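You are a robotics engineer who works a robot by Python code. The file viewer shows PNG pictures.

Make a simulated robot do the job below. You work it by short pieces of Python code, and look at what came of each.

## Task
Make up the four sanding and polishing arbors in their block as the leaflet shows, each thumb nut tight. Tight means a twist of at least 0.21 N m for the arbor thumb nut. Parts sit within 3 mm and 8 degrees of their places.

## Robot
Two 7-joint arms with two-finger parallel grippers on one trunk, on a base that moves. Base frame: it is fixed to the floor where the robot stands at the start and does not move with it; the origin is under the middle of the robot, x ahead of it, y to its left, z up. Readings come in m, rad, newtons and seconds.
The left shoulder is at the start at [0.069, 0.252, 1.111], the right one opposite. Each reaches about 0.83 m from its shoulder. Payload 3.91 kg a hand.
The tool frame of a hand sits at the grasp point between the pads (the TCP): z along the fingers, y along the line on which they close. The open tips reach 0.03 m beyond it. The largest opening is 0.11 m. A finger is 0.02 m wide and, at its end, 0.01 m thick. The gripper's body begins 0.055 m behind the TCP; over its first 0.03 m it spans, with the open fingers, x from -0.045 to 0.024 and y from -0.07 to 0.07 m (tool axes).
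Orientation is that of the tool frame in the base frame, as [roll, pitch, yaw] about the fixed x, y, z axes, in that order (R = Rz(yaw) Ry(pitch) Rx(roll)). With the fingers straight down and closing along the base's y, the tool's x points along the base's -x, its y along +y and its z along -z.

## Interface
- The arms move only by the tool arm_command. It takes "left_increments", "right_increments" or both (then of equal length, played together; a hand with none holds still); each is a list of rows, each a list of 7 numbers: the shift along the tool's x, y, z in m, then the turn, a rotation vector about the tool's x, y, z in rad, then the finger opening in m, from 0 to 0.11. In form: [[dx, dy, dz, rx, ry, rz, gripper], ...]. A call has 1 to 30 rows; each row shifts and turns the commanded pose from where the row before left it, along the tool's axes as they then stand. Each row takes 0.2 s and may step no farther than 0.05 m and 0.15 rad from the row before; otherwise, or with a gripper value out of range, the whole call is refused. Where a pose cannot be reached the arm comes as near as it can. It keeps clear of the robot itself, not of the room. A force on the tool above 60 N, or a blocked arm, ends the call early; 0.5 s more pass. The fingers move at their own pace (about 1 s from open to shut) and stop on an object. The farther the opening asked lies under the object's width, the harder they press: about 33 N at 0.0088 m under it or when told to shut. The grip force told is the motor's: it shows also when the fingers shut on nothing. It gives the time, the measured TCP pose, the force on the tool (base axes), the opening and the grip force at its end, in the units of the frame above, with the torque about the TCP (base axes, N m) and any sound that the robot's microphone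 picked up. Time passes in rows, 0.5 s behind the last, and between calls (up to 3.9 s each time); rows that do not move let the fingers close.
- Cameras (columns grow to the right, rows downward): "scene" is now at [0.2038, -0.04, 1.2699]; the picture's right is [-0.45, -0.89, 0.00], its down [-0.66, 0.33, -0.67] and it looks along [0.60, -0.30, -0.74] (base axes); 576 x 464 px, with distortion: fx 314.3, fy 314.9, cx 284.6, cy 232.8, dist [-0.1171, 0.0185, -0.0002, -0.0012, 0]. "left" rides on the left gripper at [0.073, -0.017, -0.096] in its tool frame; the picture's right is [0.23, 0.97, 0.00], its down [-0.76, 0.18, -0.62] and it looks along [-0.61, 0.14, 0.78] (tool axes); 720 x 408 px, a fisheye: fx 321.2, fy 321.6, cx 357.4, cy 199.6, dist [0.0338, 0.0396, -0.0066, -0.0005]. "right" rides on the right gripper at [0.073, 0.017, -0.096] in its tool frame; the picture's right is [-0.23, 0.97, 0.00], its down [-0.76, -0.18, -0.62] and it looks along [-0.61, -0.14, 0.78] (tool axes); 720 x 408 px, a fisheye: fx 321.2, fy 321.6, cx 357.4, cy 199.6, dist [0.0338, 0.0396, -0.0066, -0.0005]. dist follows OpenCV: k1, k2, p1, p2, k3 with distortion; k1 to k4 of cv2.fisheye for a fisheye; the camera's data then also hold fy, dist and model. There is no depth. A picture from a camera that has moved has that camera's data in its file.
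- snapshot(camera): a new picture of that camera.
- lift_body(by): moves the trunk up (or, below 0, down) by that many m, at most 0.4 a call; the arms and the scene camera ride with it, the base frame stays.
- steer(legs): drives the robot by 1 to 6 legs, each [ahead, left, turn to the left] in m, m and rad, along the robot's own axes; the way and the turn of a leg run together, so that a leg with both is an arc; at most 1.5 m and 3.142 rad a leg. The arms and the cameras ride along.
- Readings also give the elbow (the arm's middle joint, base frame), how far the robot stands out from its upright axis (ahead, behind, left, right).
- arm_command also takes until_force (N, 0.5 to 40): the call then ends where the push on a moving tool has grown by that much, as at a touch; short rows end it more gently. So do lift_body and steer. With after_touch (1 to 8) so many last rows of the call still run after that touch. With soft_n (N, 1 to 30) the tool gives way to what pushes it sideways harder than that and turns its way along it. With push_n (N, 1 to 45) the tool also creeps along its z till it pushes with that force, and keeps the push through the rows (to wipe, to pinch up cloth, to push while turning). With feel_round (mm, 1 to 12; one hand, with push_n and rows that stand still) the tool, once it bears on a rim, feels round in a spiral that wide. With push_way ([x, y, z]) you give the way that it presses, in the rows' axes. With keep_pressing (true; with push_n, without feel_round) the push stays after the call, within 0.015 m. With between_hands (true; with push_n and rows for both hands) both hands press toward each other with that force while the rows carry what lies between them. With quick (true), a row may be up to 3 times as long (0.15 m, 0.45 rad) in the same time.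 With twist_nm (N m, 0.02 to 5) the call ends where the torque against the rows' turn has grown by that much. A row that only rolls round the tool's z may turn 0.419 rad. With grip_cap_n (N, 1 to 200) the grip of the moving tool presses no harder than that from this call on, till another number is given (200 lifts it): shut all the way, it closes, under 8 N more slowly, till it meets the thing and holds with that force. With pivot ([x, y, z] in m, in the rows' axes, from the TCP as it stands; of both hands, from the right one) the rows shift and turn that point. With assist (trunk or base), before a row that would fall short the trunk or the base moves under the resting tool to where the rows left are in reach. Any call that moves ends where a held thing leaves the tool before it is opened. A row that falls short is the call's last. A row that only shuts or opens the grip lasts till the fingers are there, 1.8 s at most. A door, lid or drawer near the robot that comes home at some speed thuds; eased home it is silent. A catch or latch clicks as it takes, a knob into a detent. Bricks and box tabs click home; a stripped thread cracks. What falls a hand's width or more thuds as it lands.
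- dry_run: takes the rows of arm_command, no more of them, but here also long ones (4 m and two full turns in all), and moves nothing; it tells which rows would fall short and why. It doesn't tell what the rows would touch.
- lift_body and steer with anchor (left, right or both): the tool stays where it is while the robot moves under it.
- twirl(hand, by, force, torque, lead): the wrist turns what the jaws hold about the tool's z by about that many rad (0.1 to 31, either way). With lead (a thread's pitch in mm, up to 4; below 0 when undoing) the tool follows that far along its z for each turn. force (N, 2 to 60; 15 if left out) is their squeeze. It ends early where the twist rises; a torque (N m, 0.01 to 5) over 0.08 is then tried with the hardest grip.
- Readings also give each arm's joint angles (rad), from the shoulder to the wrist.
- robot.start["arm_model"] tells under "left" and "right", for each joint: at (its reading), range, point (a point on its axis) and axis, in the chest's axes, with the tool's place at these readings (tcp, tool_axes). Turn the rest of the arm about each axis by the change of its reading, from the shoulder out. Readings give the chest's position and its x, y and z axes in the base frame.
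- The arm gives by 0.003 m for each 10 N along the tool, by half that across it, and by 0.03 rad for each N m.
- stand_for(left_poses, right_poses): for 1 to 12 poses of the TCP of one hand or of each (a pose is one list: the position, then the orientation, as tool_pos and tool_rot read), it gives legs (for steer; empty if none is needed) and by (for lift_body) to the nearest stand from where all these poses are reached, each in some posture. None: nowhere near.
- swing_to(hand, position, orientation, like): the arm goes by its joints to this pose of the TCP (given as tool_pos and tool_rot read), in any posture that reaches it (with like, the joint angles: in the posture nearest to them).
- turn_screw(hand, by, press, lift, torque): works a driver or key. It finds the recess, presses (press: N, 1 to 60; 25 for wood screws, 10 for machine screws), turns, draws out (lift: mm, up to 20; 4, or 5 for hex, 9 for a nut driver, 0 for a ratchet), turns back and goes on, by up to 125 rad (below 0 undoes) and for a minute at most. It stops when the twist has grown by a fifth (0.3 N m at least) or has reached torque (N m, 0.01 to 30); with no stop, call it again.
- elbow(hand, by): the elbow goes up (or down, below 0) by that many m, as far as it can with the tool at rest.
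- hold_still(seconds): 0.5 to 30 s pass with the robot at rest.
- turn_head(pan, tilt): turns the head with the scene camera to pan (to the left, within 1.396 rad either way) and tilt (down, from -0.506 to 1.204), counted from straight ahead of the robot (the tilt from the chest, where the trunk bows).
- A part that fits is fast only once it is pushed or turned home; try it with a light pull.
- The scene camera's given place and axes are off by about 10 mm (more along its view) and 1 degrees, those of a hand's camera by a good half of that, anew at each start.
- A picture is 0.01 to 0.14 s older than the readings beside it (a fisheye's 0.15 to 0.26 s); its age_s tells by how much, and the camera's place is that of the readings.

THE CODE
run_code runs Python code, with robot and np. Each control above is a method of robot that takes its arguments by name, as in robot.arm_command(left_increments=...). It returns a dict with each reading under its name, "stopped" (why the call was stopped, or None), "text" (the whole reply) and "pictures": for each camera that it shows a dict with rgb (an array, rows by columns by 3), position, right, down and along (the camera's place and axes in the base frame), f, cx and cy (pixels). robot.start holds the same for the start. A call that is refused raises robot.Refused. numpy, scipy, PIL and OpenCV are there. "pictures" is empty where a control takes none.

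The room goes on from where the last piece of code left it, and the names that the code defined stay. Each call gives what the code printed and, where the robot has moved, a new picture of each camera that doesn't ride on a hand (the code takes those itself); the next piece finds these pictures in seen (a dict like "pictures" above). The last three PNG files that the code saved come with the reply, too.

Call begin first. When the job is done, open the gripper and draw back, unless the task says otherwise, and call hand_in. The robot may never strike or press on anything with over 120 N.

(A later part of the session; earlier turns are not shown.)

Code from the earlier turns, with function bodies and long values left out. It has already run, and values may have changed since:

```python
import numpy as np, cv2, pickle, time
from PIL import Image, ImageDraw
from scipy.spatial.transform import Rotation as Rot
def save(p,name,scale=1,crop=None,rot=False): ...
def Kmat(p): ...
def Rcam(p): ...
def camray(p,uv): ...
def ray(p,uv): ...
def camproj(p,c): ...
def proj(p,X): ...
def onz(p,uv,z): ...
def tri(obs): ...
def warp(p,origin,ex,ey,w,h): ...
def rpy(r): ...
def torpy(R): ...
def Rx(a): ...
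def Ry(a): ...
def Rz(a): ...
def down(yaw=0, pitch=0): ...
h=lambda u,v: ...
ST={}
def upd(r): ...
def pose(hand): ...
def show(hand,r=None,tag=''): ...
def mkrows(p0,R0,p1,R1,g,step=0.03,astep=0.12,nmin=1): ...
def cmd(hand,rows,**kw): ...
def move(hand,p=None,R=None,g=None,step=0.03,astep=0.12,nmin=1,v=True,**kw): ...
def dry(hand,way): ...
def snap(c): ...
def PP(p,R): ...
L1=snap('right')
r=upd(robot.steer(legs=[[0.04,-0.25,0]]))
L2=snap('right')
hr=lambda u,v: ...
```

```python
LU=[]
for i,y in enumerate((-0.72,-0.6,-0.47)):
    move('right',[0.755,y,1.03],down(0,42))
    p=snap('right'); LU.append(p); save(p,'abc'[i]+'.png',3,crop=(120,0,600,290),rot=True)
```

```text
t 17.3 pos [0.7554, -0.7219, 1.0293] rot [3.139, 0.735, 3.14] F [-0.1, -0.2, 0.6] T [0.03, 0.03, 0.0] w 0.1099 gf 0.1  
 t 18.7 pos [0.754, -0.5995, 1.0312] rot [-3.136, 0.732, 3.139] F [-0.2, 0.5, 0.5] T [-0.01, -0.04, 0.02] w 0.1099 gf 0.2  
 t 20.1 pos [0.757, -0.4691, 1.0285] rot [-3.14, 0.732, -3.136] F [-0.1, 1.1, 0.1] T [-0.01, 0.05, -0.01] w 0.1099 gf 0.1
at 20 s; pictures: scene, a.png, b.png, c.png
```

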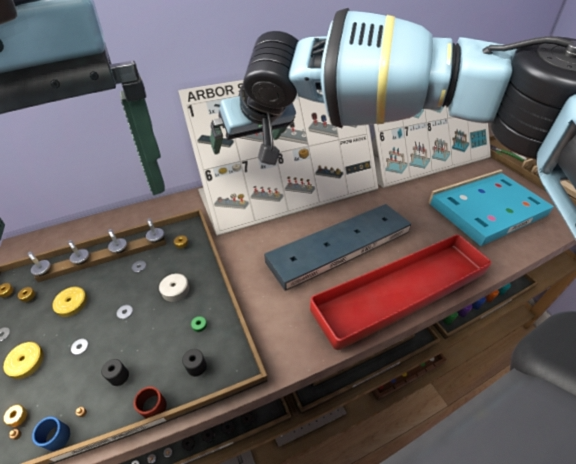

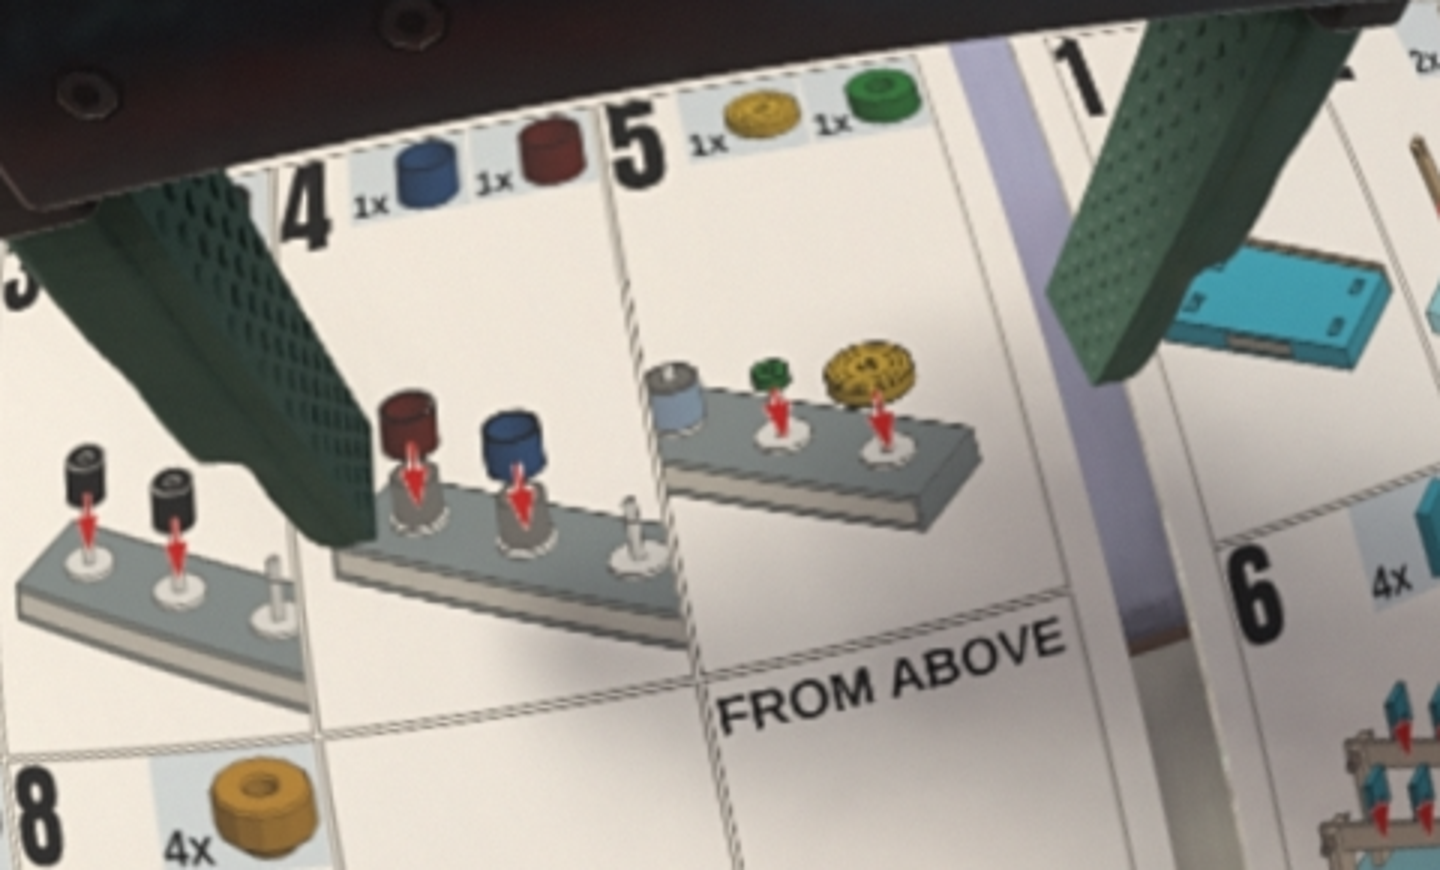

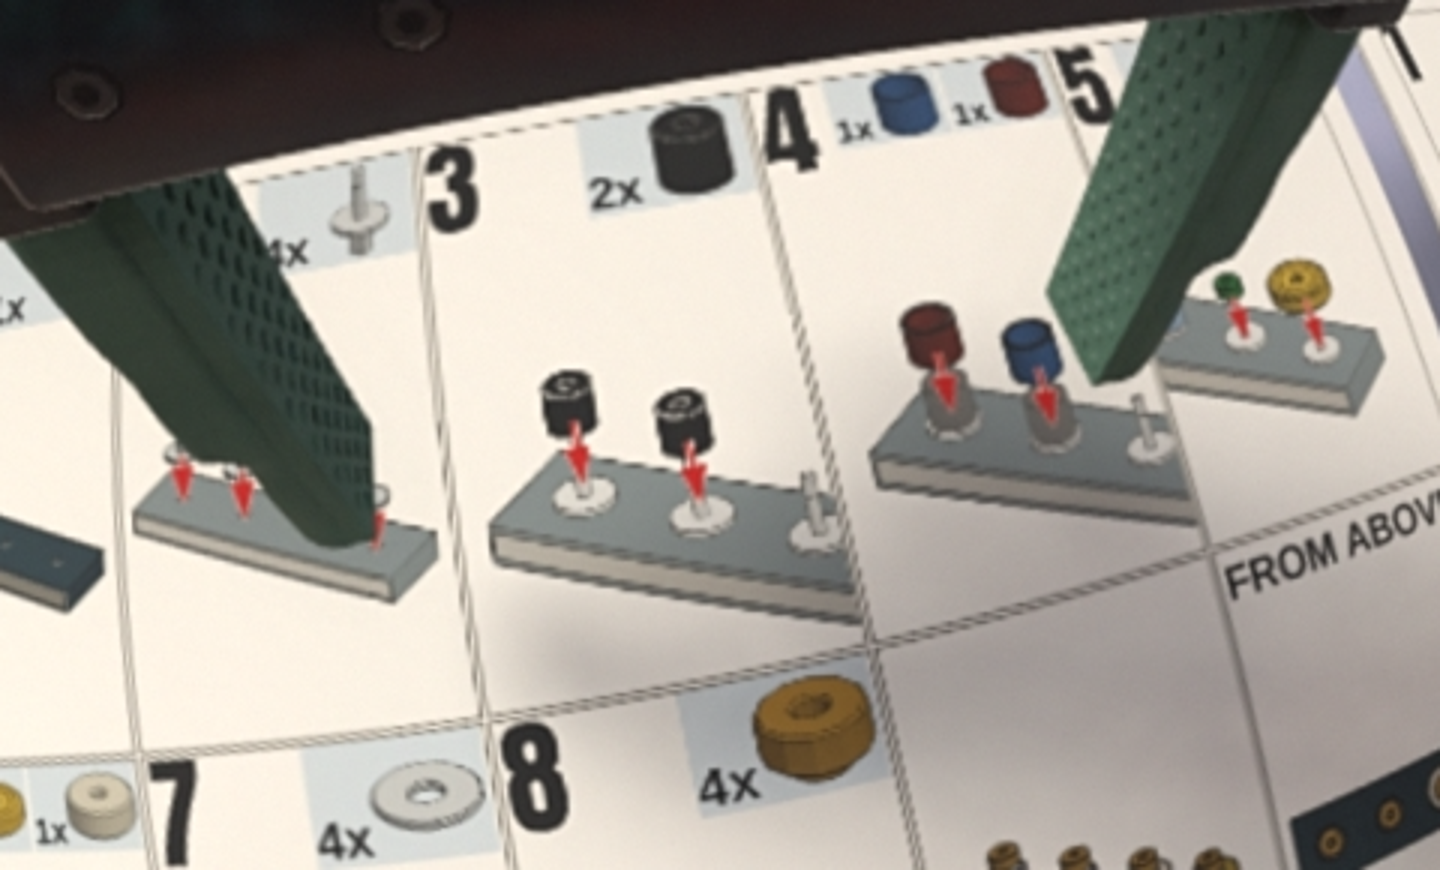

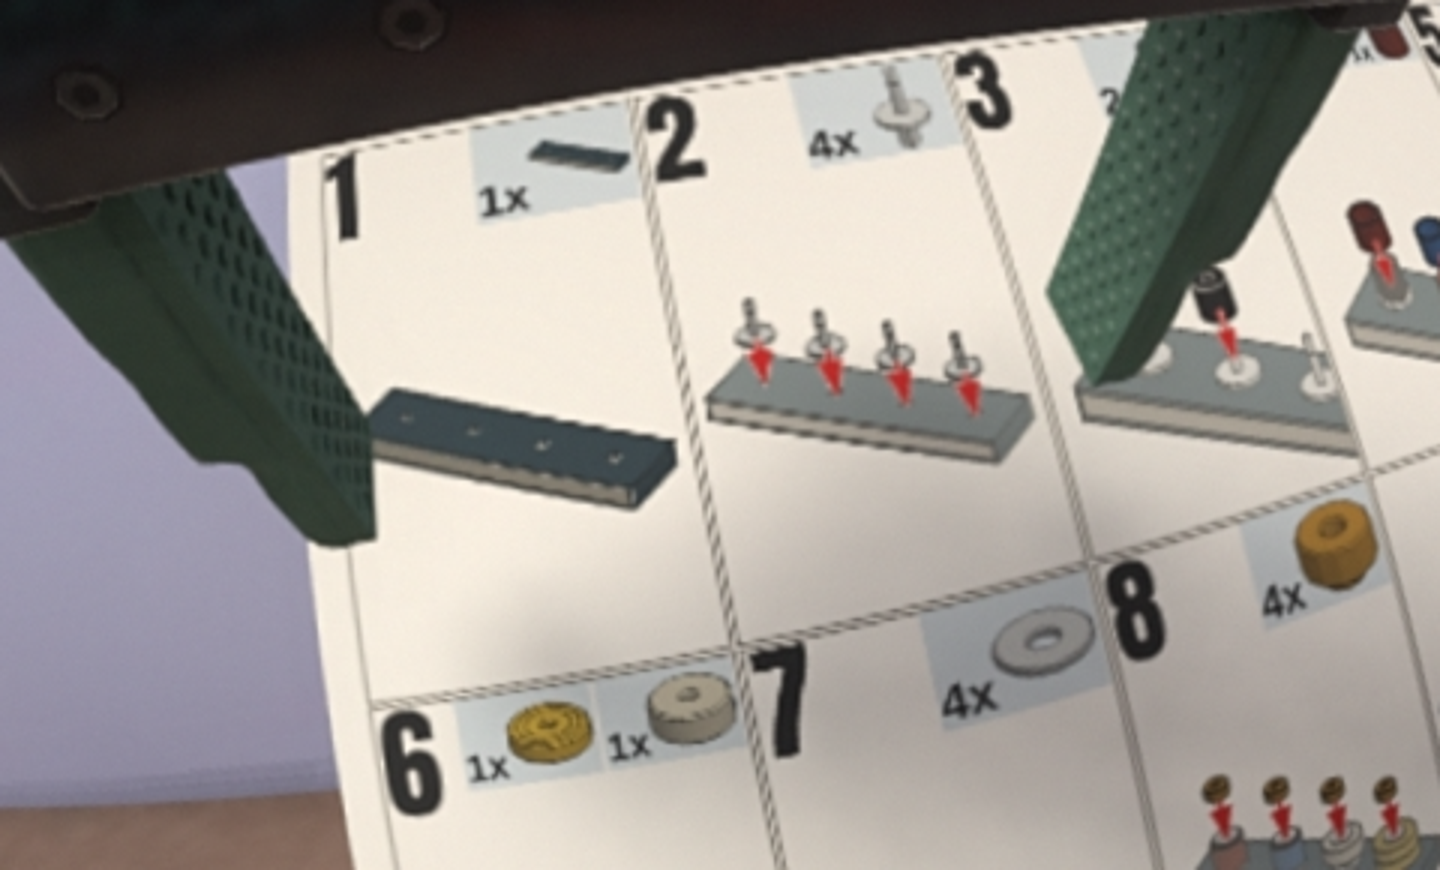

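```python
LL=[]
move('right',[0.69,-0.47,1.0],down(0,36))
for i,y in enumerate((-0.47,-0.6,-0.72)):
    move('right',[0.70,y,0.93],down(0,34))
    p=snap('right'); LL.append(p); save(p,'abc'[i]+'.png',3,crop=(120,0,600,290),rot=True)
print(ST['right_elbow'])
```

```text
t 21.1 pos [0.6877, -0.4697, 0.9998] rot [-3.141, 0.63, 3.138] F [-0.6, -0.3, -0.1] T [0.0, 0.0, -0.01] w 0.1099 gf 0.0  
 t 22.3 pos [0.7005, -0.4705, 0.9314] rot [3.139, 0.595, 3.141] F [0.4, -1.0, 1.2] T [0.0, 0.03, -0.01] w 0.1099 gf 0.0  
 t 23.8 pos [0.7005, -0.5998, 0.9302] rot [-3.142, 0.592, 3.14] F [-0.3, 0.5, -0.7] T [0.0, 0.01, -0.01] w 0.1099 gf 0.0  
 t 25.1 pos [0.6994, -0.7202, 0.9293] rot [3.138, 0.594, 3.14] F [0.9, -0.4, 0.4] T [0.01, -0.04, 0.01] w 0.1099 gf 0.1  
[0.2961, -0.782, 1.1328]
at 25 s; pictures: scene, a.png, b.png, c.png
```

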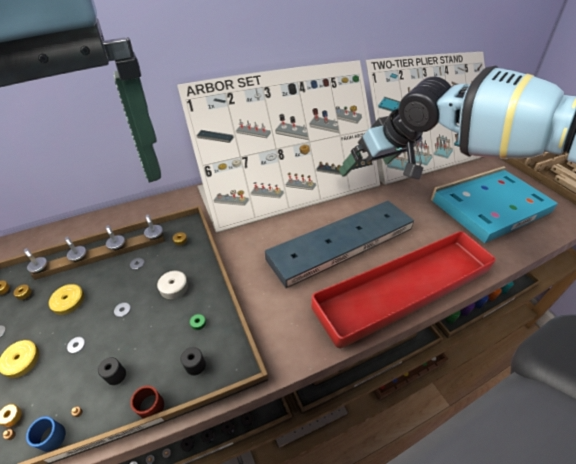

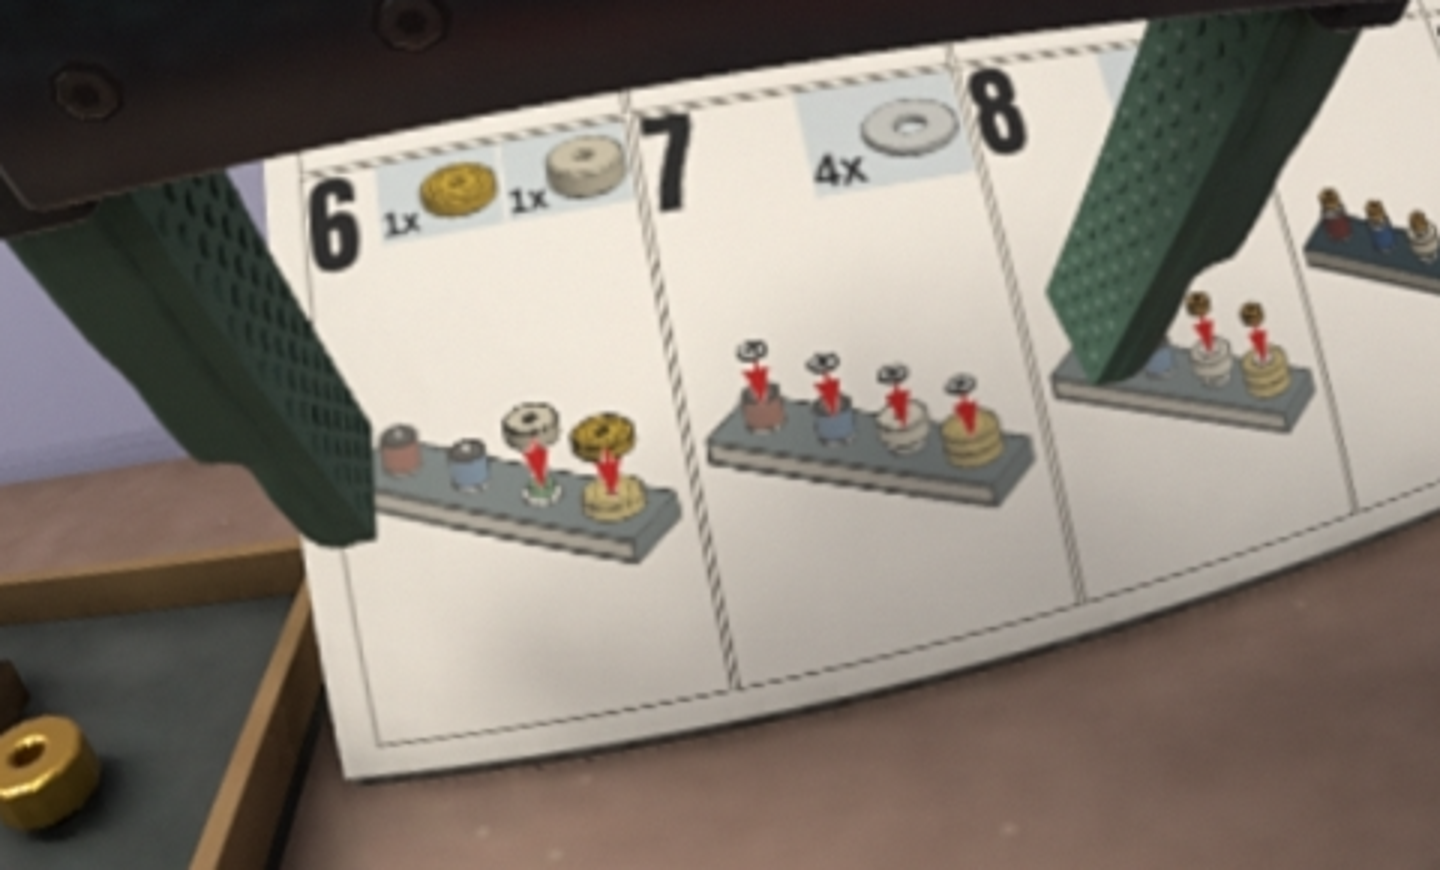

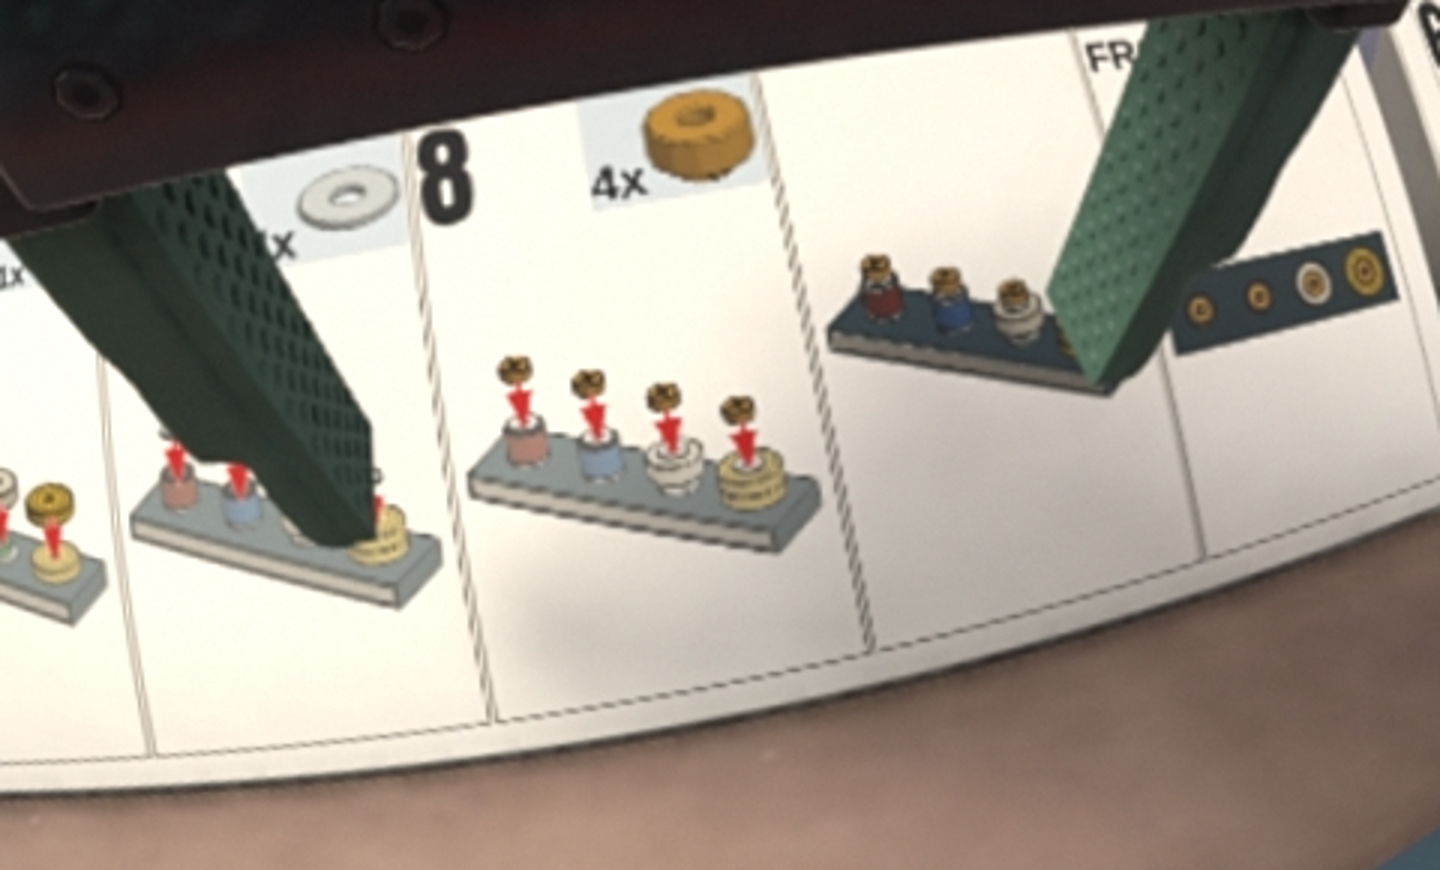

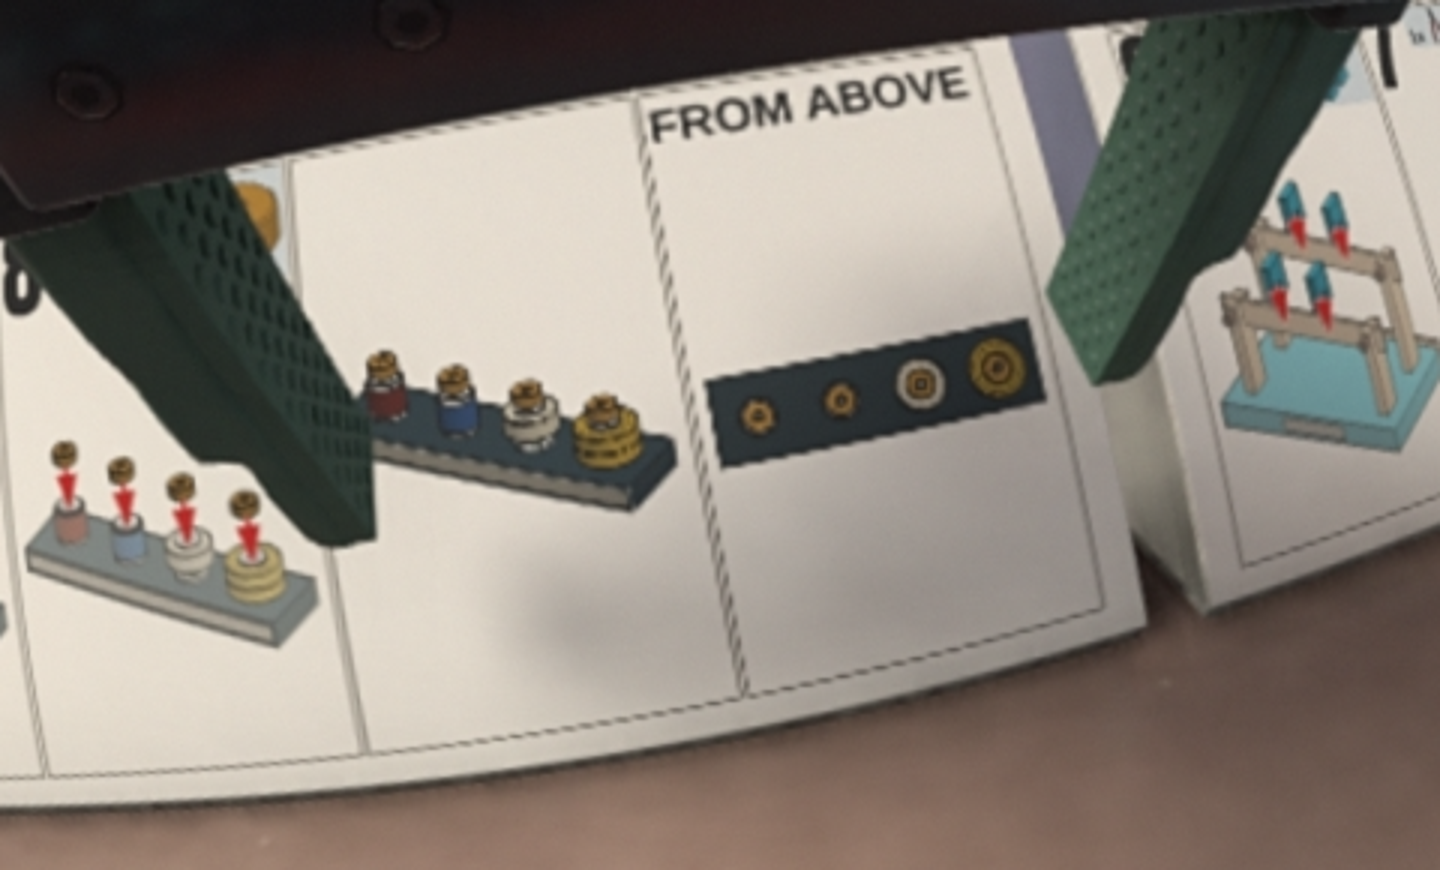

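```python
move('right',[0.6,-0.6,0.98],down(0,15))
move('right',[0.6,-0.6,0.93],down(0,0))
B=[]
def rep(p):
    t,R=p['tool']; print('cam',p['position'],'tool',t,'rel',R.T@(p['position']-t),'camrot',Rot.from_matrix(Rcam(p)).as_rotvec(),'toolrot',np.array(ST['right_tool_rot']))
p=snap('right'); rep(p); B.append(p); save(p,'a.png',2,rot=True)
for d in ([0,0.04,0],[0,-0.04,0],[0,-0.04,0],[0,0.04,0],[0.03,0,0],[-0.03,0,0],[0,0,0],[0,0,0]):
    r=cmd('right',[d+[0,0,0,0.11]]); p=r['pictures'].get('right') or snap('right'); p['tool']=pose('right'); rep(p); B.append(p)
print(r['pictures'].keys())
```

```text
t 26.8 pos [0.6004, -0.5951, 0.9796] rot [-3.137, 0.264, 3.141] F [0.1, 0.2, -0.9] T [0.0, 0.0, 0.03] w 0.1099 gf 0.0  
 t 27.8 pos [0.5998, -0.6028, 0.932] rot [3.137, -0.006, -3.135] F [0.2, 0.5, -0.5] T [-0.02, 0.01, 0.01] w 0.1099 gf 0.1  
cam [ 0.528  -0.5861  1.027 ] tool [ 0.5998 -0.6028  0.932 ] rel [ 0.0723  0.0176 -0.0945] camrot [2.0033 1.6007 0.5567] toolrot [ 3.137 -0.006 -3.135]
cam [ 0.5265 -0.5466  1.0283] tool [ 0.5983 -0.5638  0.9339] rel [ 0.0719  0.0178 -0.0942] camrot [2.0018 1.5983 0.5609] toolrot [ 3.14  -0.002 -3.136]
cam [ 0.5279 -0.5876  1.0272] tool [ 0.6005 -0.6048  0.9317] rel [ 0.0727  0.0178 -0.0953] camrot [2.0009 1.5979 0.5605] toolrot [ 3.14  -0.002 -3.136]
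cam [ 0.5277 -0.6288  1.0288] tool [ 0.598  -0.6449  0.9309] rel [ 0.0704  0.0166 -0.0977] camrot [2.0015 1.5999 0.5584] toolrot [ 3.14  -0.002 -3.136]
cam [ 0.5277 -0.5862  1.0253] tool [ 0.6007 -0.6043  0.9297] rel [ 0.0733  0.0186 -0.0953] camrot [2.0009 1.5976 0.5571] toolrot [ 3.141 -0.004 -3.136]
cam [ 0.4981 -0.5849  1.0256] tool [ 0.5692 -0.6032  0.9305] rel [ 0.0712  0.0188 -0.0949] camrot [2.0012 1.5995 0.56  ] toolrot [ 3.14  -0.002 -3.136]
cam [ 0.531  -0.5869  1.0245] tool [ 0.6015 -0.6028  0.9289] rel [ 0.0709  0.0168 -0.0952] camrot [2.0041 1.6002 0.5546] toolrot [ 3.137 -0.005 -3.135]
cam [ 0.5288 -0.5864  1.0253] tool [ 0.6012 -0.6029  0.9291] rel [ 0.0724  0.0173 -0.0961] camrot [2.0028 1.5987 0.5587] toolrot [ 3.138 -0.001 -3.135]
cam [ 0.5283 -0.5866  1.0255] tool [ 0.6009 -0.605   0.9293] rel [ 0.0726  0.0192 -0.0961] camrot [2.0027 1.5982 0.5593] toolrot [ 3.138 -0.001 -3.135]
dict_keys([])
at 33 s; pictures: scene, a.png
```

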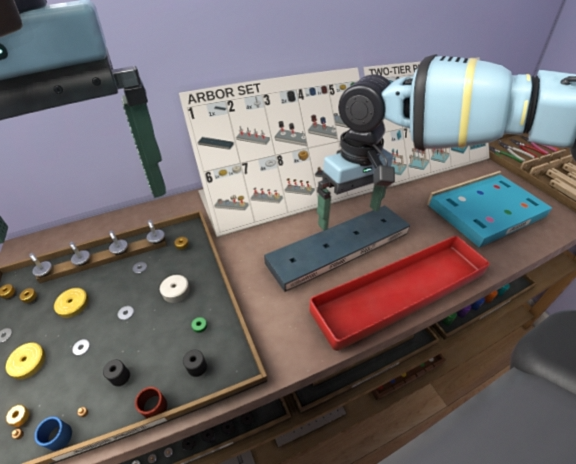

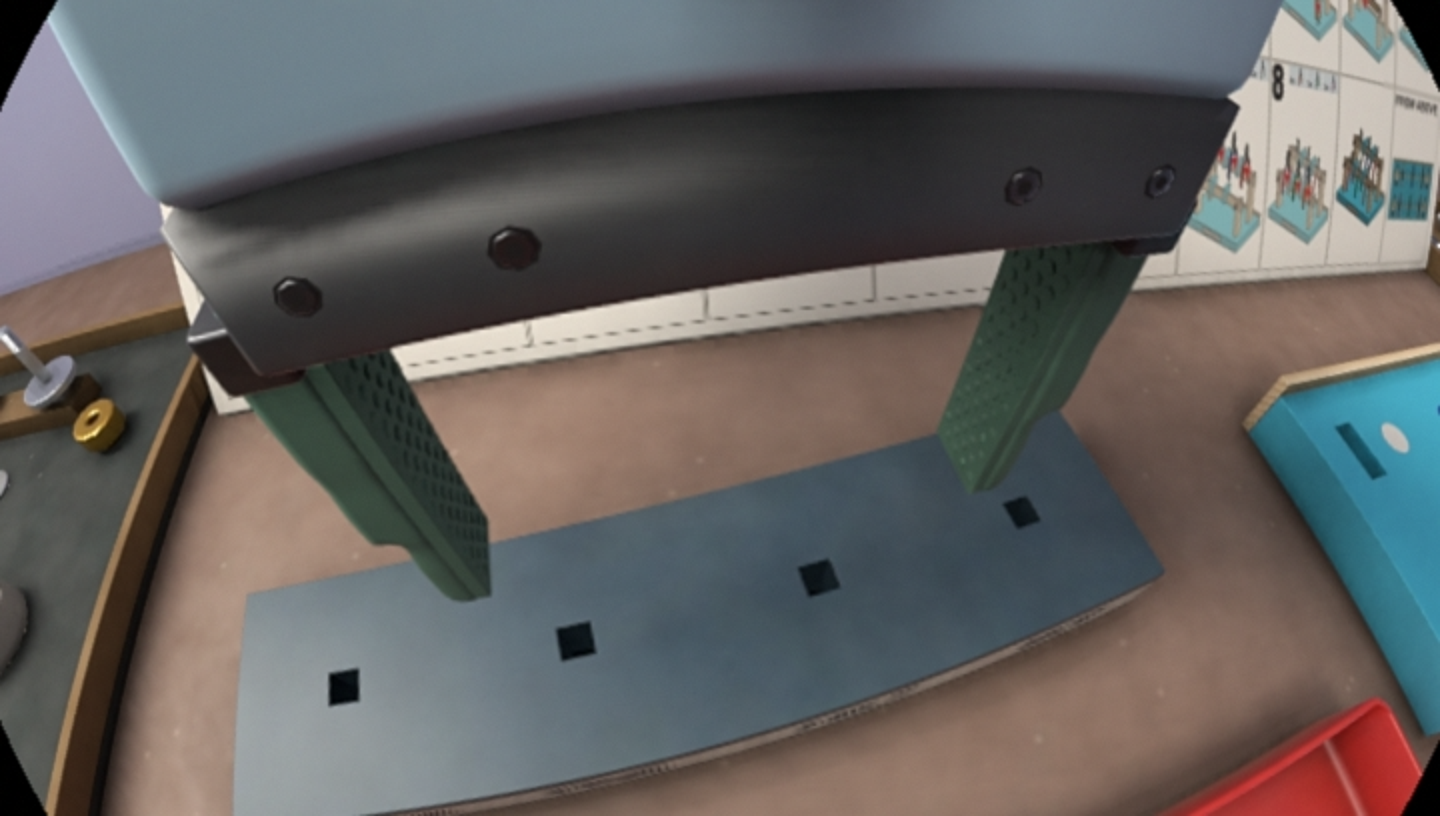

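```python
views=[([0.6,-0.56,0.91],30,0),([0.6,-0.6,0.93],60,0),([0.6,-0.62,0.97],85,0),([0.62,-0.62,0.98],20,-12),([0.6,-0.62,0.92],-30,0),([0.6,-0.58,0.93],-60,0),([0.6,-0.6,0.97],-85,0),([0.58,-0.6,0.97],-20,15),([0.58,-0.54,0.90],0,10),([0.6,-0.66,0.90],0,0),([0.6,-0.6,1.0],0,0)]
print(dry('right',[(p,down(a,b)) for p,a,b in views]))
```

```text
every row is in reach
at 33 s; pictures: scene
```

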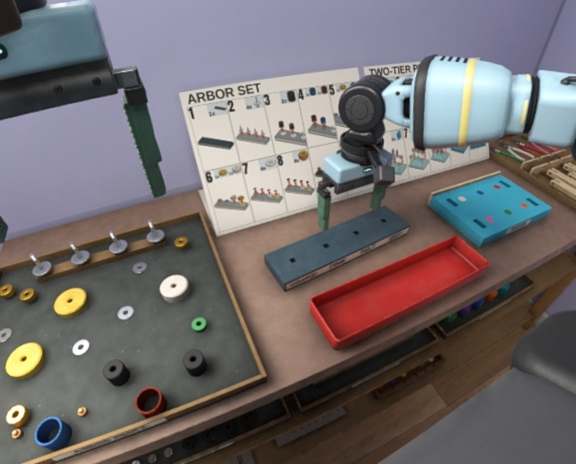

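```python
for p_,a,b in views:
    move('right',p_,down(a,b),v=False)
    upd(robot.hold_still(seconds=0.5))
    p=snap('right'); p['q']=ST['right_joint angles']; B.append(p); print(p['tool'][0],p['q'],ST['right_wrist_force'])
def sheet(ps,name,cols=3,sc=0.66):
    ims=[Image.fromarray(np.asarray(p['rgb'] if isinstance(p,dict) else p).astype('uint8')) for p in ps]
    w,hh=int(ims[0].width*sc),int(ims[0].height*sc)
    S=Image.new('RGB',(w*cols,hh*((len(ims)+cols-1)//cols)))
    for i,im in enumerate(ims): S.paste(im.resize((w,hh),Image.BICUBIC),(w*(i%cols),hh*(i//cols)))
    S.save(name)
sheet(B[9:],'a.png')
```

```text
[ 0.5991 -0.5582  0.9102] [-0.836, 2.339, 1.152, 1.564, 1.747, -1.335, 0.18] [0.2, 0.0, 0.7]
[ 0.5996 -0.6002  0.9313] [-0.784, 2.258, 1.171, 1.539, 1.758, -1.401, -0.445] [0.5, 0.0, -0.5]
[ 0.6004 -0.6194  0.9701] [-0.721, 2.224, 1.208, 1.515, 1.784, -1.497, -0.934] [0.8, -0.7, -0.9]
[ 0.6198 -0.6215  0.98  ] [-0.73, 2.426, 1.127, 1.213, 1.897, -1.672, 0.072] [-0.2, -0.5, 0.0]
[ 0.6007 -0.619   0.9199] [-0.733, 2.248, 1.058, 1.525, 1.794, -1.333, 1.072] [-0.7, 0.8, 0.9]
[ 0.6002 -0.5812  0.9304] [-0.71, 2.318, 1.049, 1.557, 1.824, -1.335, 1.681] [-0.6, -0.3, 0.6]
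[ 0.5986 -0.5988  0.97  ] [-0.613, 2.297, 1.018, 1.534, 1.885, -1.393, 2.056] [0.5, 0.2, 0.1]
[ 0.5823 -0.6005  0.97  ] [-0.536, 2.157, 1.009, 1.847, 1.573, -1.279, 1.166] [-0.8, 0.1, 0.5]
[ 0.5802 -0.5387  0.8996] [-0.731, 2.279, 1.035, 1.817, 1.581, -1.145, 0.916] [0.6, -0.1, -0.3]
[ 0.5981 -0.6617  0.9002] [-0.77, 2.185, 1.049, 1.482, 1.768, -1.312, 0.459] [-0.8, 0.3, 1.2]
[ 0.6002 -0.5988  0.9996] [-0.604, 2.292, 1.096, 1.511, 1.881, -1.48, 0.569] [0.6, -0.5, -0.2]
at 56 s; pictures: scene, a.png
```

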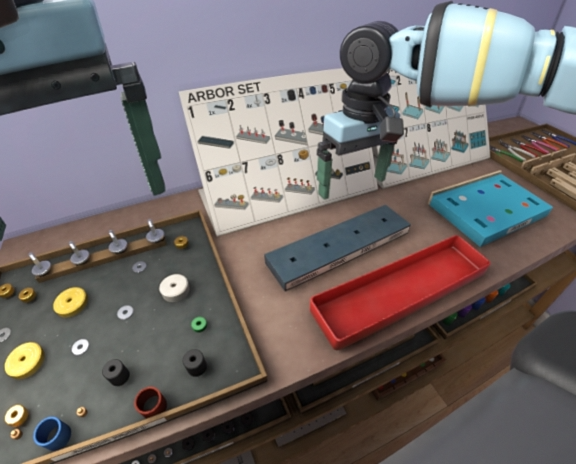

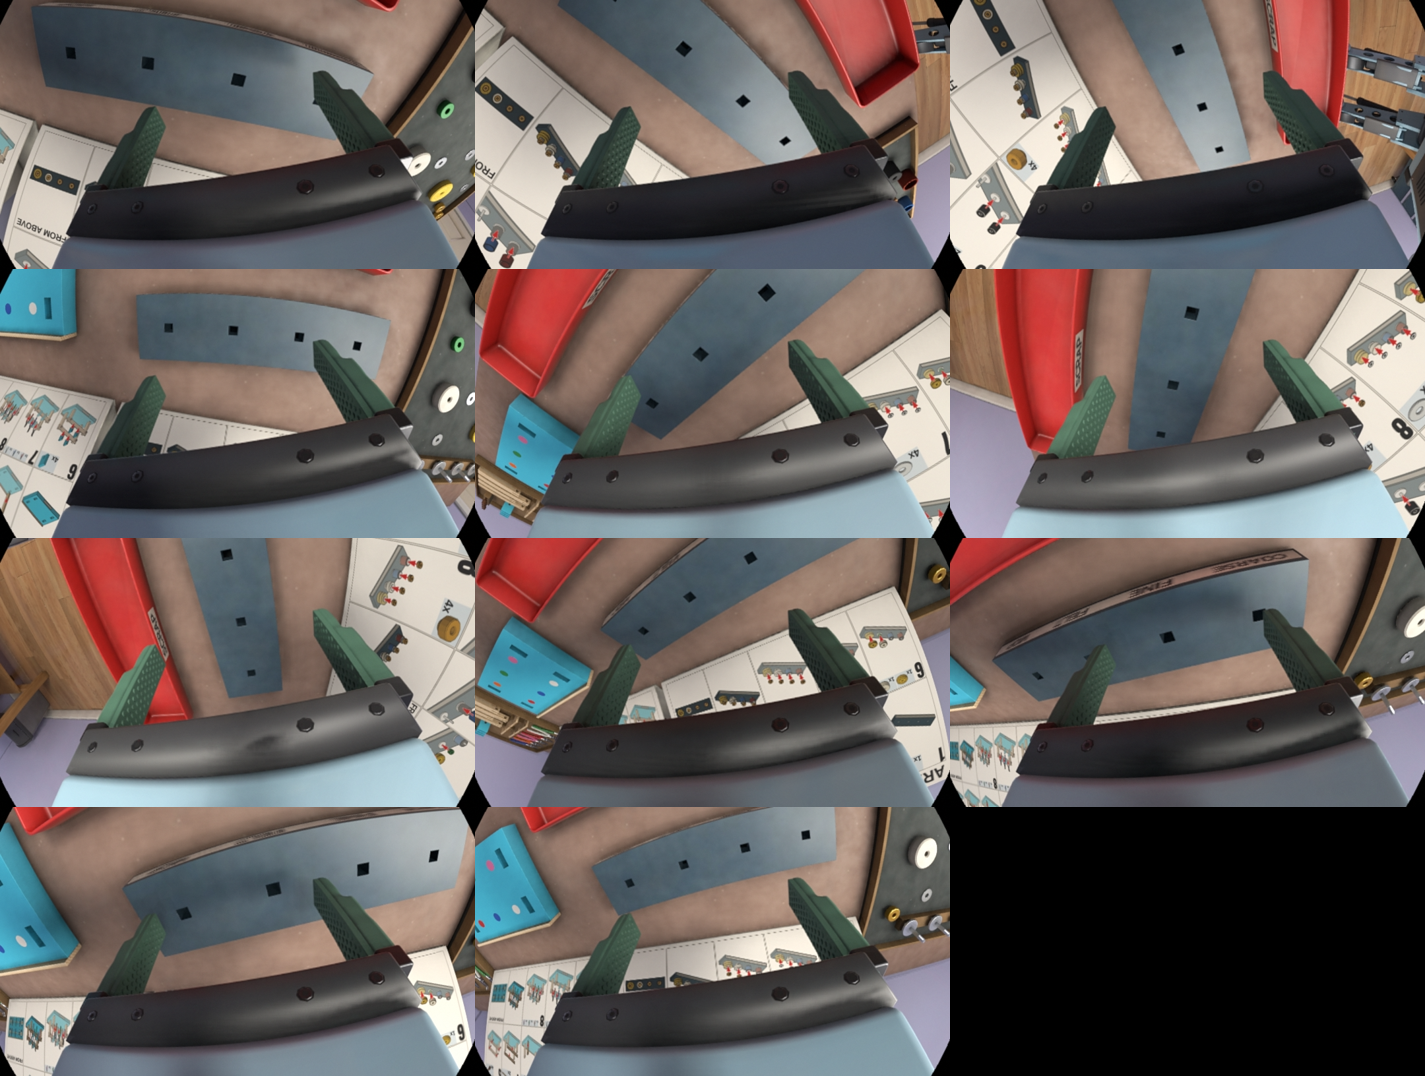

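```python
from scipy.optimize import least_squares
from scipy import ndimage as ndi
H0=np.array([onz(B[0],hr(*uv),0.846) for uv in [(344,687),(576,641),(818,578),(1021,512)]]); print(H0)
def top(p,c,half=0.016,res=0.0002):
    n=int(round(2*half/res))+1
    # image: up = +x, left = +y
    return warp(p,np.asarray(c)+[half,half,0],[0,-res,0],[-res,0,0],n,n)
def findhole(p,c,half=0.016,res=0.0002):
    uv=proj(p,c)
    if not(12<uv[0]<708 and 12<uv[1]<265): return None
    im=top(p,c,half,res).astype(float); g=ndi.gaussian_filter(im[...,2]*0.5+im[...,1]*0.5,1)
    bg=np.median(g); m=g<bg*0.68
    lab,n=ndi.label(m); best=None
    for i in range(1,n+1):
        a=(lab==i); A=a.sum()*res*res*1e6
        if 35<A<90 and not(a[0].any() or a[-1].any() or a[:,0].any() or a[:,-1].any()):
            lo=np.percentile(g[a],60); ring=ndi.binary_dilation(a,iterations=9)&~ndi.binary_dilation(a,iterations=5); b2=np.median(g[ring])
            w=np.clip((b2-g)/(b2-lo),0,1); a2=(w>0.5)&ndi.binary_dilation(a,iterations=4)
            r_,c_=ndi.center_of_mass(a2)
            X=np.asarray(c)+[half-r_*res,half-c_*res,0]
            best=(proj(p,X),a2.sum()*res*res*1e6,X)
    return best
obs=[]
for i,p in enumerate(B):
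    for j in range(4):
        f=findhole(p,H0[j])
        if f: obs.append((i,j,f[0])); 
print(len(obs))
def corr(p,d):
    q=dict(p); R=Rcam(p); q['position']=np.asarray(p['position'])+R@d[:3]; R2=R@Rot.from_rotvec(d[3:6]).as_matrix()
    q['right'],q['down'],q['along']=R2.T; return q
def res_(x):
    Q=[corr(p,x[:6]) for p in B]; H=x[6:].reshape(4,3)
    return np.concatenate([proj(Q[i],H[j])-uv for i,j,uv in obs])
s=least_squares(res_,np.r_[np.zeros(6),H0.ravel()],loss='soft_l1',f_scale=0.7,x_scale=1e-3)
print(s.x[:6],'\n',s.x[6:].reshape(4,3)); e=s.fun.reshape(-1,2); print('rms',e.std())
for i in range(len(B)): print(i,[(j,np.round(e[k],1).tolist()) for k,(ii,j,_) in enumerate(obs) if ii==i])
print(np.sqrt(np.diag(np.linalg.inv(s.jac.T@s.jac)))*e.std())
```

```text
[[ 0.5905 -0.4817  0.846 ]
 [ 0.5949 -0.5567  0.846 ]
 [ 0.5993 -0.6316  0.846 ]
 [ 0.6039 -0.7073  0.846 ]]
0
Traceback (most recent call last):
  File "code13", line 36, in <module>
    s=least_squares(res_,np.r_[np.zeros(6),H0.ravel()],loss='soft_l1',f_scale=0.7,x_scale=1e-3)
  File "code13", line 35, in res_
    return np.concatenate([proj(Q[i],H[j])-uv for i,j,uv in obs])
           ~~~~~~~~~~~~~~^^^^^^^^^^^^^^^^^^^^^^^^^^^^^^^^^^^^^^^^
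ValueError: need at least one array to concatenate
at 56 s; pictures: none, as the robot has not moved
```

```python
sheet([top(B[i],H0[j]) for i in (0,9,10,14) for j in range(4)],'a.png',cols=4,sc=1.5)
im=top(B[0],H0[1]); print(im[80,::8])
```

```text
[[101 114 124]
 [100 114 123]
 [ 97 113 122]
 [ 97 112 120]
 [ 95 110 119]
 [ 95 111 119]
 [ 95 110 117]
 [ 15  22  28]
 [  7  13  17]
 [  9  16  20]
 [ 11  18  22]
 [ 13  20  24]
 [ 16  24  27]
 [ 29  38  44]
 [ 92 108 117]
 [ 86 102 110]
 [ 87 103 109]
 [ 87 103 109]
 [ 85 101 108]
 [ 86 102 109]
 [ 85 100 107]]
at 56 s; pictures: a.png
```

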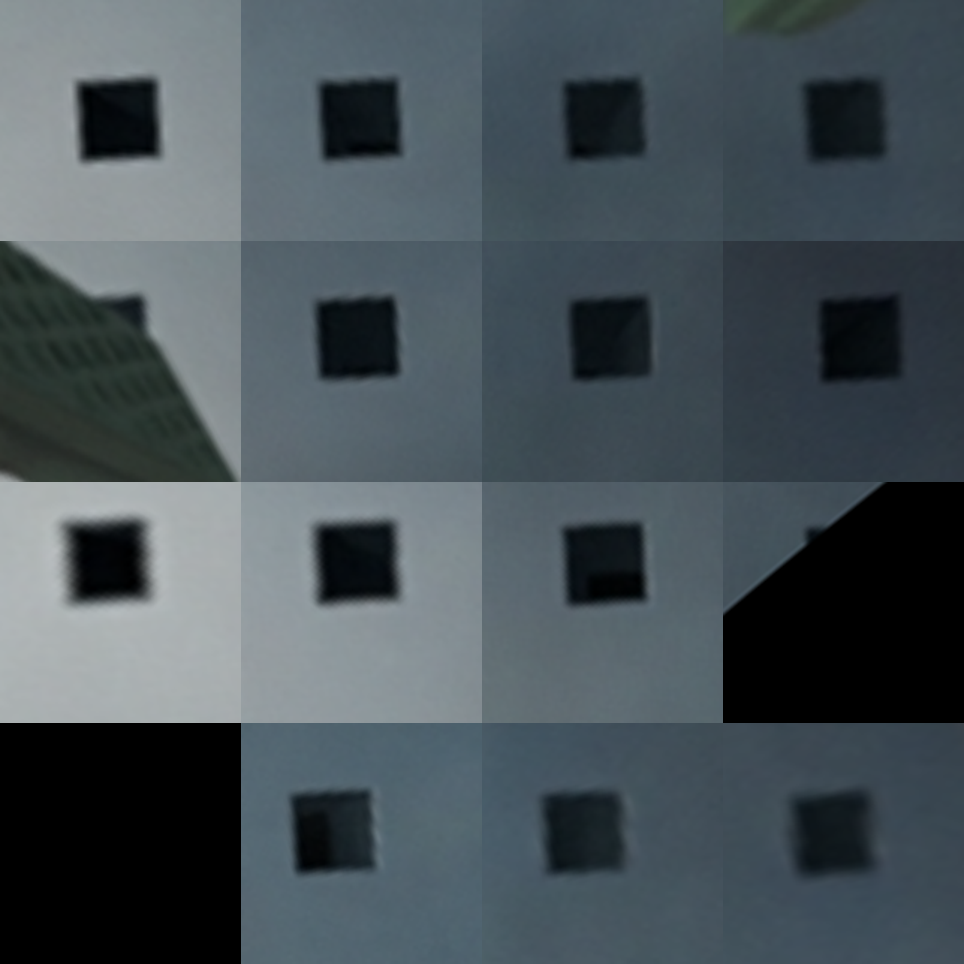

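```python
def findhole(p,c,half=0.016,res=0.0002,ang=np.radians(3.4)):
    uv=proj(p,c)
    if not(14<uv[0]<706 and 8<uv[1]<265): return None
    im=top(p,c,half,res).astype(float); g=ndi.gaussian_filter(im[...,2]*0.5+im[...,1]*0.5,1)
    bg=np.median(g); m=g<bg*0.75
    lab,n=ndi.label(m); best=None
    for i in range(1,n+1):
        a=(lab==i); A=a.sum()*res*res*1e6
        if 80<A<140 and not(a[0].any() or a[-1].any() or a[:,0].any() or a[:,-1].any()):
            r_,c_=ndi.center_of_mass(a); X=np.asarray(c)+[half-r_*res,half-c_*res,0]
            rgb=np.asarray(p['rgb']).astype(float).mean(2)
            e1=np.array([np.cos(ang),np.sin(ang),0]); e2=np.array([-np.sin(ang),np.cos(ang),0]); ds=[]
            for u,w in((e1,e2),(-e1,e2),(e2,e1),(-e2,e1)):
                t=np.arange(0.003,0.0076,0.0001); pts=X+t[:,None,None]*u+np.linspace(-.003,.003,13)[None,:,None]*w
                q=proj(p,pts.reshape(-1,3)); v=ndi.map_coordinates(rgb,[q[:,1],q[:,0]],order=1).reshape(len(t),-1).mean(1)
                lo,hi=v[:4].mean(),v[-4:].mean(); ds.append(t[0]-0.00005+np.sum((hi-v)/(hi-lo))*0.0001)
            X=X+e1*(ds[0]-ds[1])/2+e2*(ds[2]-ds[3])/2
            sz=(ds[0]+ds[1],ds[2]+ds[3])
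            if abs(sz[0]-sz[1])<0.001: best=(proj(p,X),sz,X)
    return best
obs=[]
for i,p in enumerate(B):
    for j in range(4):
        f=findhole(p,H0[j])
        if f: obs.append((i,j,f[0]))
print(len(obs),f)
s=least_squares(res_,np.r_[np.zeros(6),H0.ravel()],loss='soft_l1',f_scale=0.7,x_scale=1e-3)
print(s.x[:6],'\n',s.x[6:].reshape(4,3)); e=res_(s.x).reshape(-1,2); print('rms',e.std())
for i in range(len(B)): print(i,[(j,np.round(e[k],1).tolist()) for k,(ii,j,_) in enumerate(obs) if ii==i])
print(np.sqrt(np.diag(np.linalg.inv(s.jac.T@s.jac)))*e.std())
```

```text
67 (array([234.0099, 115.0308]), (np.float64(0.010682216077059666), np.float64(0.010350486895684368)), array([ 0.6043, -0.7088,  0.846 ]))
[-0.0009  0.002   0.0001  0.0025  0.0145  0.0057] 
 [[ 0.5936 -0.4786  0.8494]
 [ 0.5986 -0.5535  0.8476]
 [ 0.6029 -0.6293  0.8478]
 [ 0.6076 -0.7059  0.8465]]
rms 2.6735140224293583
0 [(0, [2.0, 3.1]), (1, [2.3, 3.1]), (2, [1.6, 3.0]), (3, [0.2, 2.7])]
1 [(0, [0.8, 0.1]), (1, [1.8, -0.0]), (2, [1.2, 0.0]), (3, [0.3, 0.1])]
2 [(0, [0.9, -0.2]), (1, [1.8, -0.5]), (2, [2.0, -0.8]), (3, [1.1, -1.0])]
3 [(0, [-1.1, -0.4]), (1, [-1.1, -0.8]), (2, [-0.8, -1.1]), (3, [-1.0, -1.7])]
4 [(2, [-14.9, 4.9]), (3, [-12.3, 4.5])]
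5 [(0, [-2.0, -0.2]), (1, [-2.4, -0.5]), (2, [-3.0, -0.2])]
6 [(0, [1.6, -11.2]), (1, [-0.5, -11.4]), (2, [-3.3, -10.5])]
7 [(0, [-1.7, -0.7]), (1, [-1.7, -0.6]), (2, [-1.8, -0.5]), (3, [-2.1, -0.5])]
8 [(0, [-1.7, 0.6]), (1, [-1.0, 0.7]), (2, [-0.4, 0.6]), (3, [-0.5, 0.4])]
9 [(1, [0.8, 0.7]), (2, [0.9, 0.8]), (3, [0.4, 0.3])]
10 [(0, [1.1, -0.3]), (1, [1.1, -0.3]), (2, [1.3, -0.5])]
11 [(0, [-0.7, -0.4]), (1, [-1.4, -0.6]), (2, [-1.5, -0.6])]
12 [(0, [0.8, -0.2]), (1, [1.3, 0.3]), (2, [1.6, 0.1]), (3, [1.0, 0.2])]
13 [(1, [-0.7, -2.1]), (2, [-0.4, -2.3]), (3, [-0.5, -2.4])]
14 [(1, [-0.4, 0.5]), (2, [-0.7, 0.5]), (3, [-0.5, -0.2])]
15 [(1, [1.1, -0.5]), (2, [0.5, -0.2]), (3, [0.4, -0.8])]
16 [(1, [0.5, 0.6]), (2, [0.6, 0.3]), (3, [0.1, -0.1])]
17 [(1, [-0.3, 0.3]), (3, [-1.1, -0.1])]
18 [(0, [0.4, 0.7]), (1, [0.6, 0.6]), (2, [1.6, 0.7]), (3, [0.3, 0.6])]
19 [(0, [-1.3, 2.1]), (1, [-0.3, 2.1]), (2, [0.2, 1.8]), (3, [0.1, 1.7])]
[0.0029 0.0039 0.0038 0.0117 0.0137 0.0098 0.0024 0.0032 0.0056 0.0013 0.001  0.0045 0.0013 0.0012 0.0048 0.002  0.0022 0.0047]
at 56 s; pictures: none, as the robot has not moved
```

```python
allp=B+LU+LL+[L1,L2]
rel=np.array([p['tool'][1].T@(p['position']-p['tool'][0]) for p in allp]); relR=Rot.from_matrix([p['tool'][1].T@Rcam(p) for p in allp])
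print(rel.mean(0),rel.std(0)); MR0=relR.mean().as_matrix(); print(MR0,(relR*relR.mean().inv()).as_rotvec().std(0))
MT0=rel.mean(0)
def toolfromcam(p):
    R=Rcam(p)@MR0.T; return np.asarray(p['position'])-R@MT0,R
def fused(p):
    t1,R1=p['tool']; t2,R2=toolfromcam(p)
    return (t1+t2)/2,Rot.from_matrix([R1,R2]).mean().as_matrix()
def withpose(p,t,R,MT,MR):
    q=dict(p); q['position']=t+R@MT; q['right'],q['down'],q['along']=(R@MR).T; q['T']=(t,R); return q
fr=list(range(7,len(B))); ob=[(fr.index(i),j,uv) for i,j,uv in obs if i in fr]
def holes(x): 
    return np.array([[x[0]+(j-1.5)*x[4]*np.sin(x[3]),x[1]-(j-1.5)*x[4]*np.cos(x[3]),x[2]] for j in range(4)])
for name,fn in (('tool',lambda p:p['tool']),('cam',toolfromcam),('fused',fused)):
    TP=[fn(B[i]) for i in fr]
    def res2(x):
        MT=MT0+x[:3]; MR=Rot.from_rotvec(x[3:6]).as_matrix()@MR0; H=holes(x[6:11]); n=x[11:].reshape(-1,6)
        Q=[withpose(B[i],TP[k][0]+n[k,:3],Rot.from_rotvec(n[k,3:]).as_matrix()@TP[k][1],MT,MR) for k,i in enumerate(fr)]
        return np.concatenate([np.concatenate([proj(Q[k],H[j])-uv for k,j,uv in ob])/0.15,(n[:,:3]/0.0006).ravel(),(n[:,3:]/0.0015).ravel(),x[:3]/0.004,x[3:6]/0.01])
    s=least_squares(res2,np.r_[np.zeros(6),0.6,-0.59,0.846,0.06,0.075,np.zeros(6*len(fr))],x_scale=1e-3)
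    n=s.x[11:].reshape(-1,6)
    print(name,s.x[:11],'cost',s.cost,'px',s.fun[:2*len(ob)].std()*.15,'n',n.std(0))
    print('  sd',np.sqrt(np.diag(np.linalg.inv(s.jac.T@s.jac)))[:11])
print(n)
```

```text
[ 0.0721  0.0175 -0.0952] [0.0011 0.001  0.0009]
[[-0.2268 -0.7616 -0.6071]
 [ 0.974  -0.1773 -0.1414]
 [ 0.0001 -0.6234  0.7819]] [0.0021 0.0013 0.001 ]
tool [-0.0012 -0.0007 -0.0049 -0.0079  0.0039 -0.0022  0.6001 -0.5925  0.8504  0.0583  0.0762] cost 23.906172560273134 px 0.04524703375883978 n [0.0006 0.0006 0.0003 0.0006 0.0004 0.0009]
  sd [0.0005 0.0005 0.0017 0.0009 0.0017 0.0045 0.0003 0.0003 0.0016 0.0046 0.0003]
cam [-0.0015  0.0004 -0.0018 -0.0076  0.0012 -0.0033  0.6006 -0.5914  0.8476  0.0591  0.0763] cost 24.04695180797179 px 0.050788116152967404 n [0.0007 0.0005 0.0004 0.0007 0.0005 0.0004]
  sd [0.0005 0.0005 0.0017 0.0009 0.0017 0.0045 0.0003 0.0003 0.0016 0.0046 0.0003]
fused [-0.0013 -0.0001 -0.0033 -0.0077  0.0025 -0.0028  0.6003 -0.5919  0.849   0.0587  0.0762] cost 15.826670404936943 px 0.042185713727324596 n [0.0005 0.0005 0.0003 0.0005 0.0003 0.0005]
  sd [0.0005 0.0005 0.0017 0.0009 0.0017 0.0045 0.0003 0.0003 0.0016 0.0046 0.0003]
[[-0.0008 -0.0013  0.0004 -0.0006  0.0004 -0.0004]
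 [ 0.0002  0.0001 -0.0002 -0.0004 -0.0001  0.0001]
 [ 0.0004  0.0005  0.      0.0008 -0.0001 -0.0004]
 [ 0.0002  0.0003  0.0001 -0.0003 -0.0001 -0.0002]
 [-0.0002 -0.0006  0.     -0.0004  0.0002  0.0003]
 [-0.0001  0.0008  0.0002  0.001   0.0001 -0.0001]
 [-0.0006 -0.0001 -0.0007  0.0002  0.0003 -0.    ]
 [-0.0006  0.     -0.0002  0.0002  0.0003  0.0011]
 [ 0.0005 -0.      0.0002  0.0002 -0.0004 -0.0004]
 [ 0.0001 -0.0001 -0.0003 -0.0001 -0.      0.0003]
 [-0.0003 -0.0001  0.0001  0.0002  0.0001 -0.0009]
 [ 0.0002  0.0003  0.0005 -0.0005 -0.0001 -0.0002]
 [ 0.0009  0.0001 -0.0001 -0.0002 -0.0009  0.0007]]
at 56 s; pictures: none, as the robot has not moved
```

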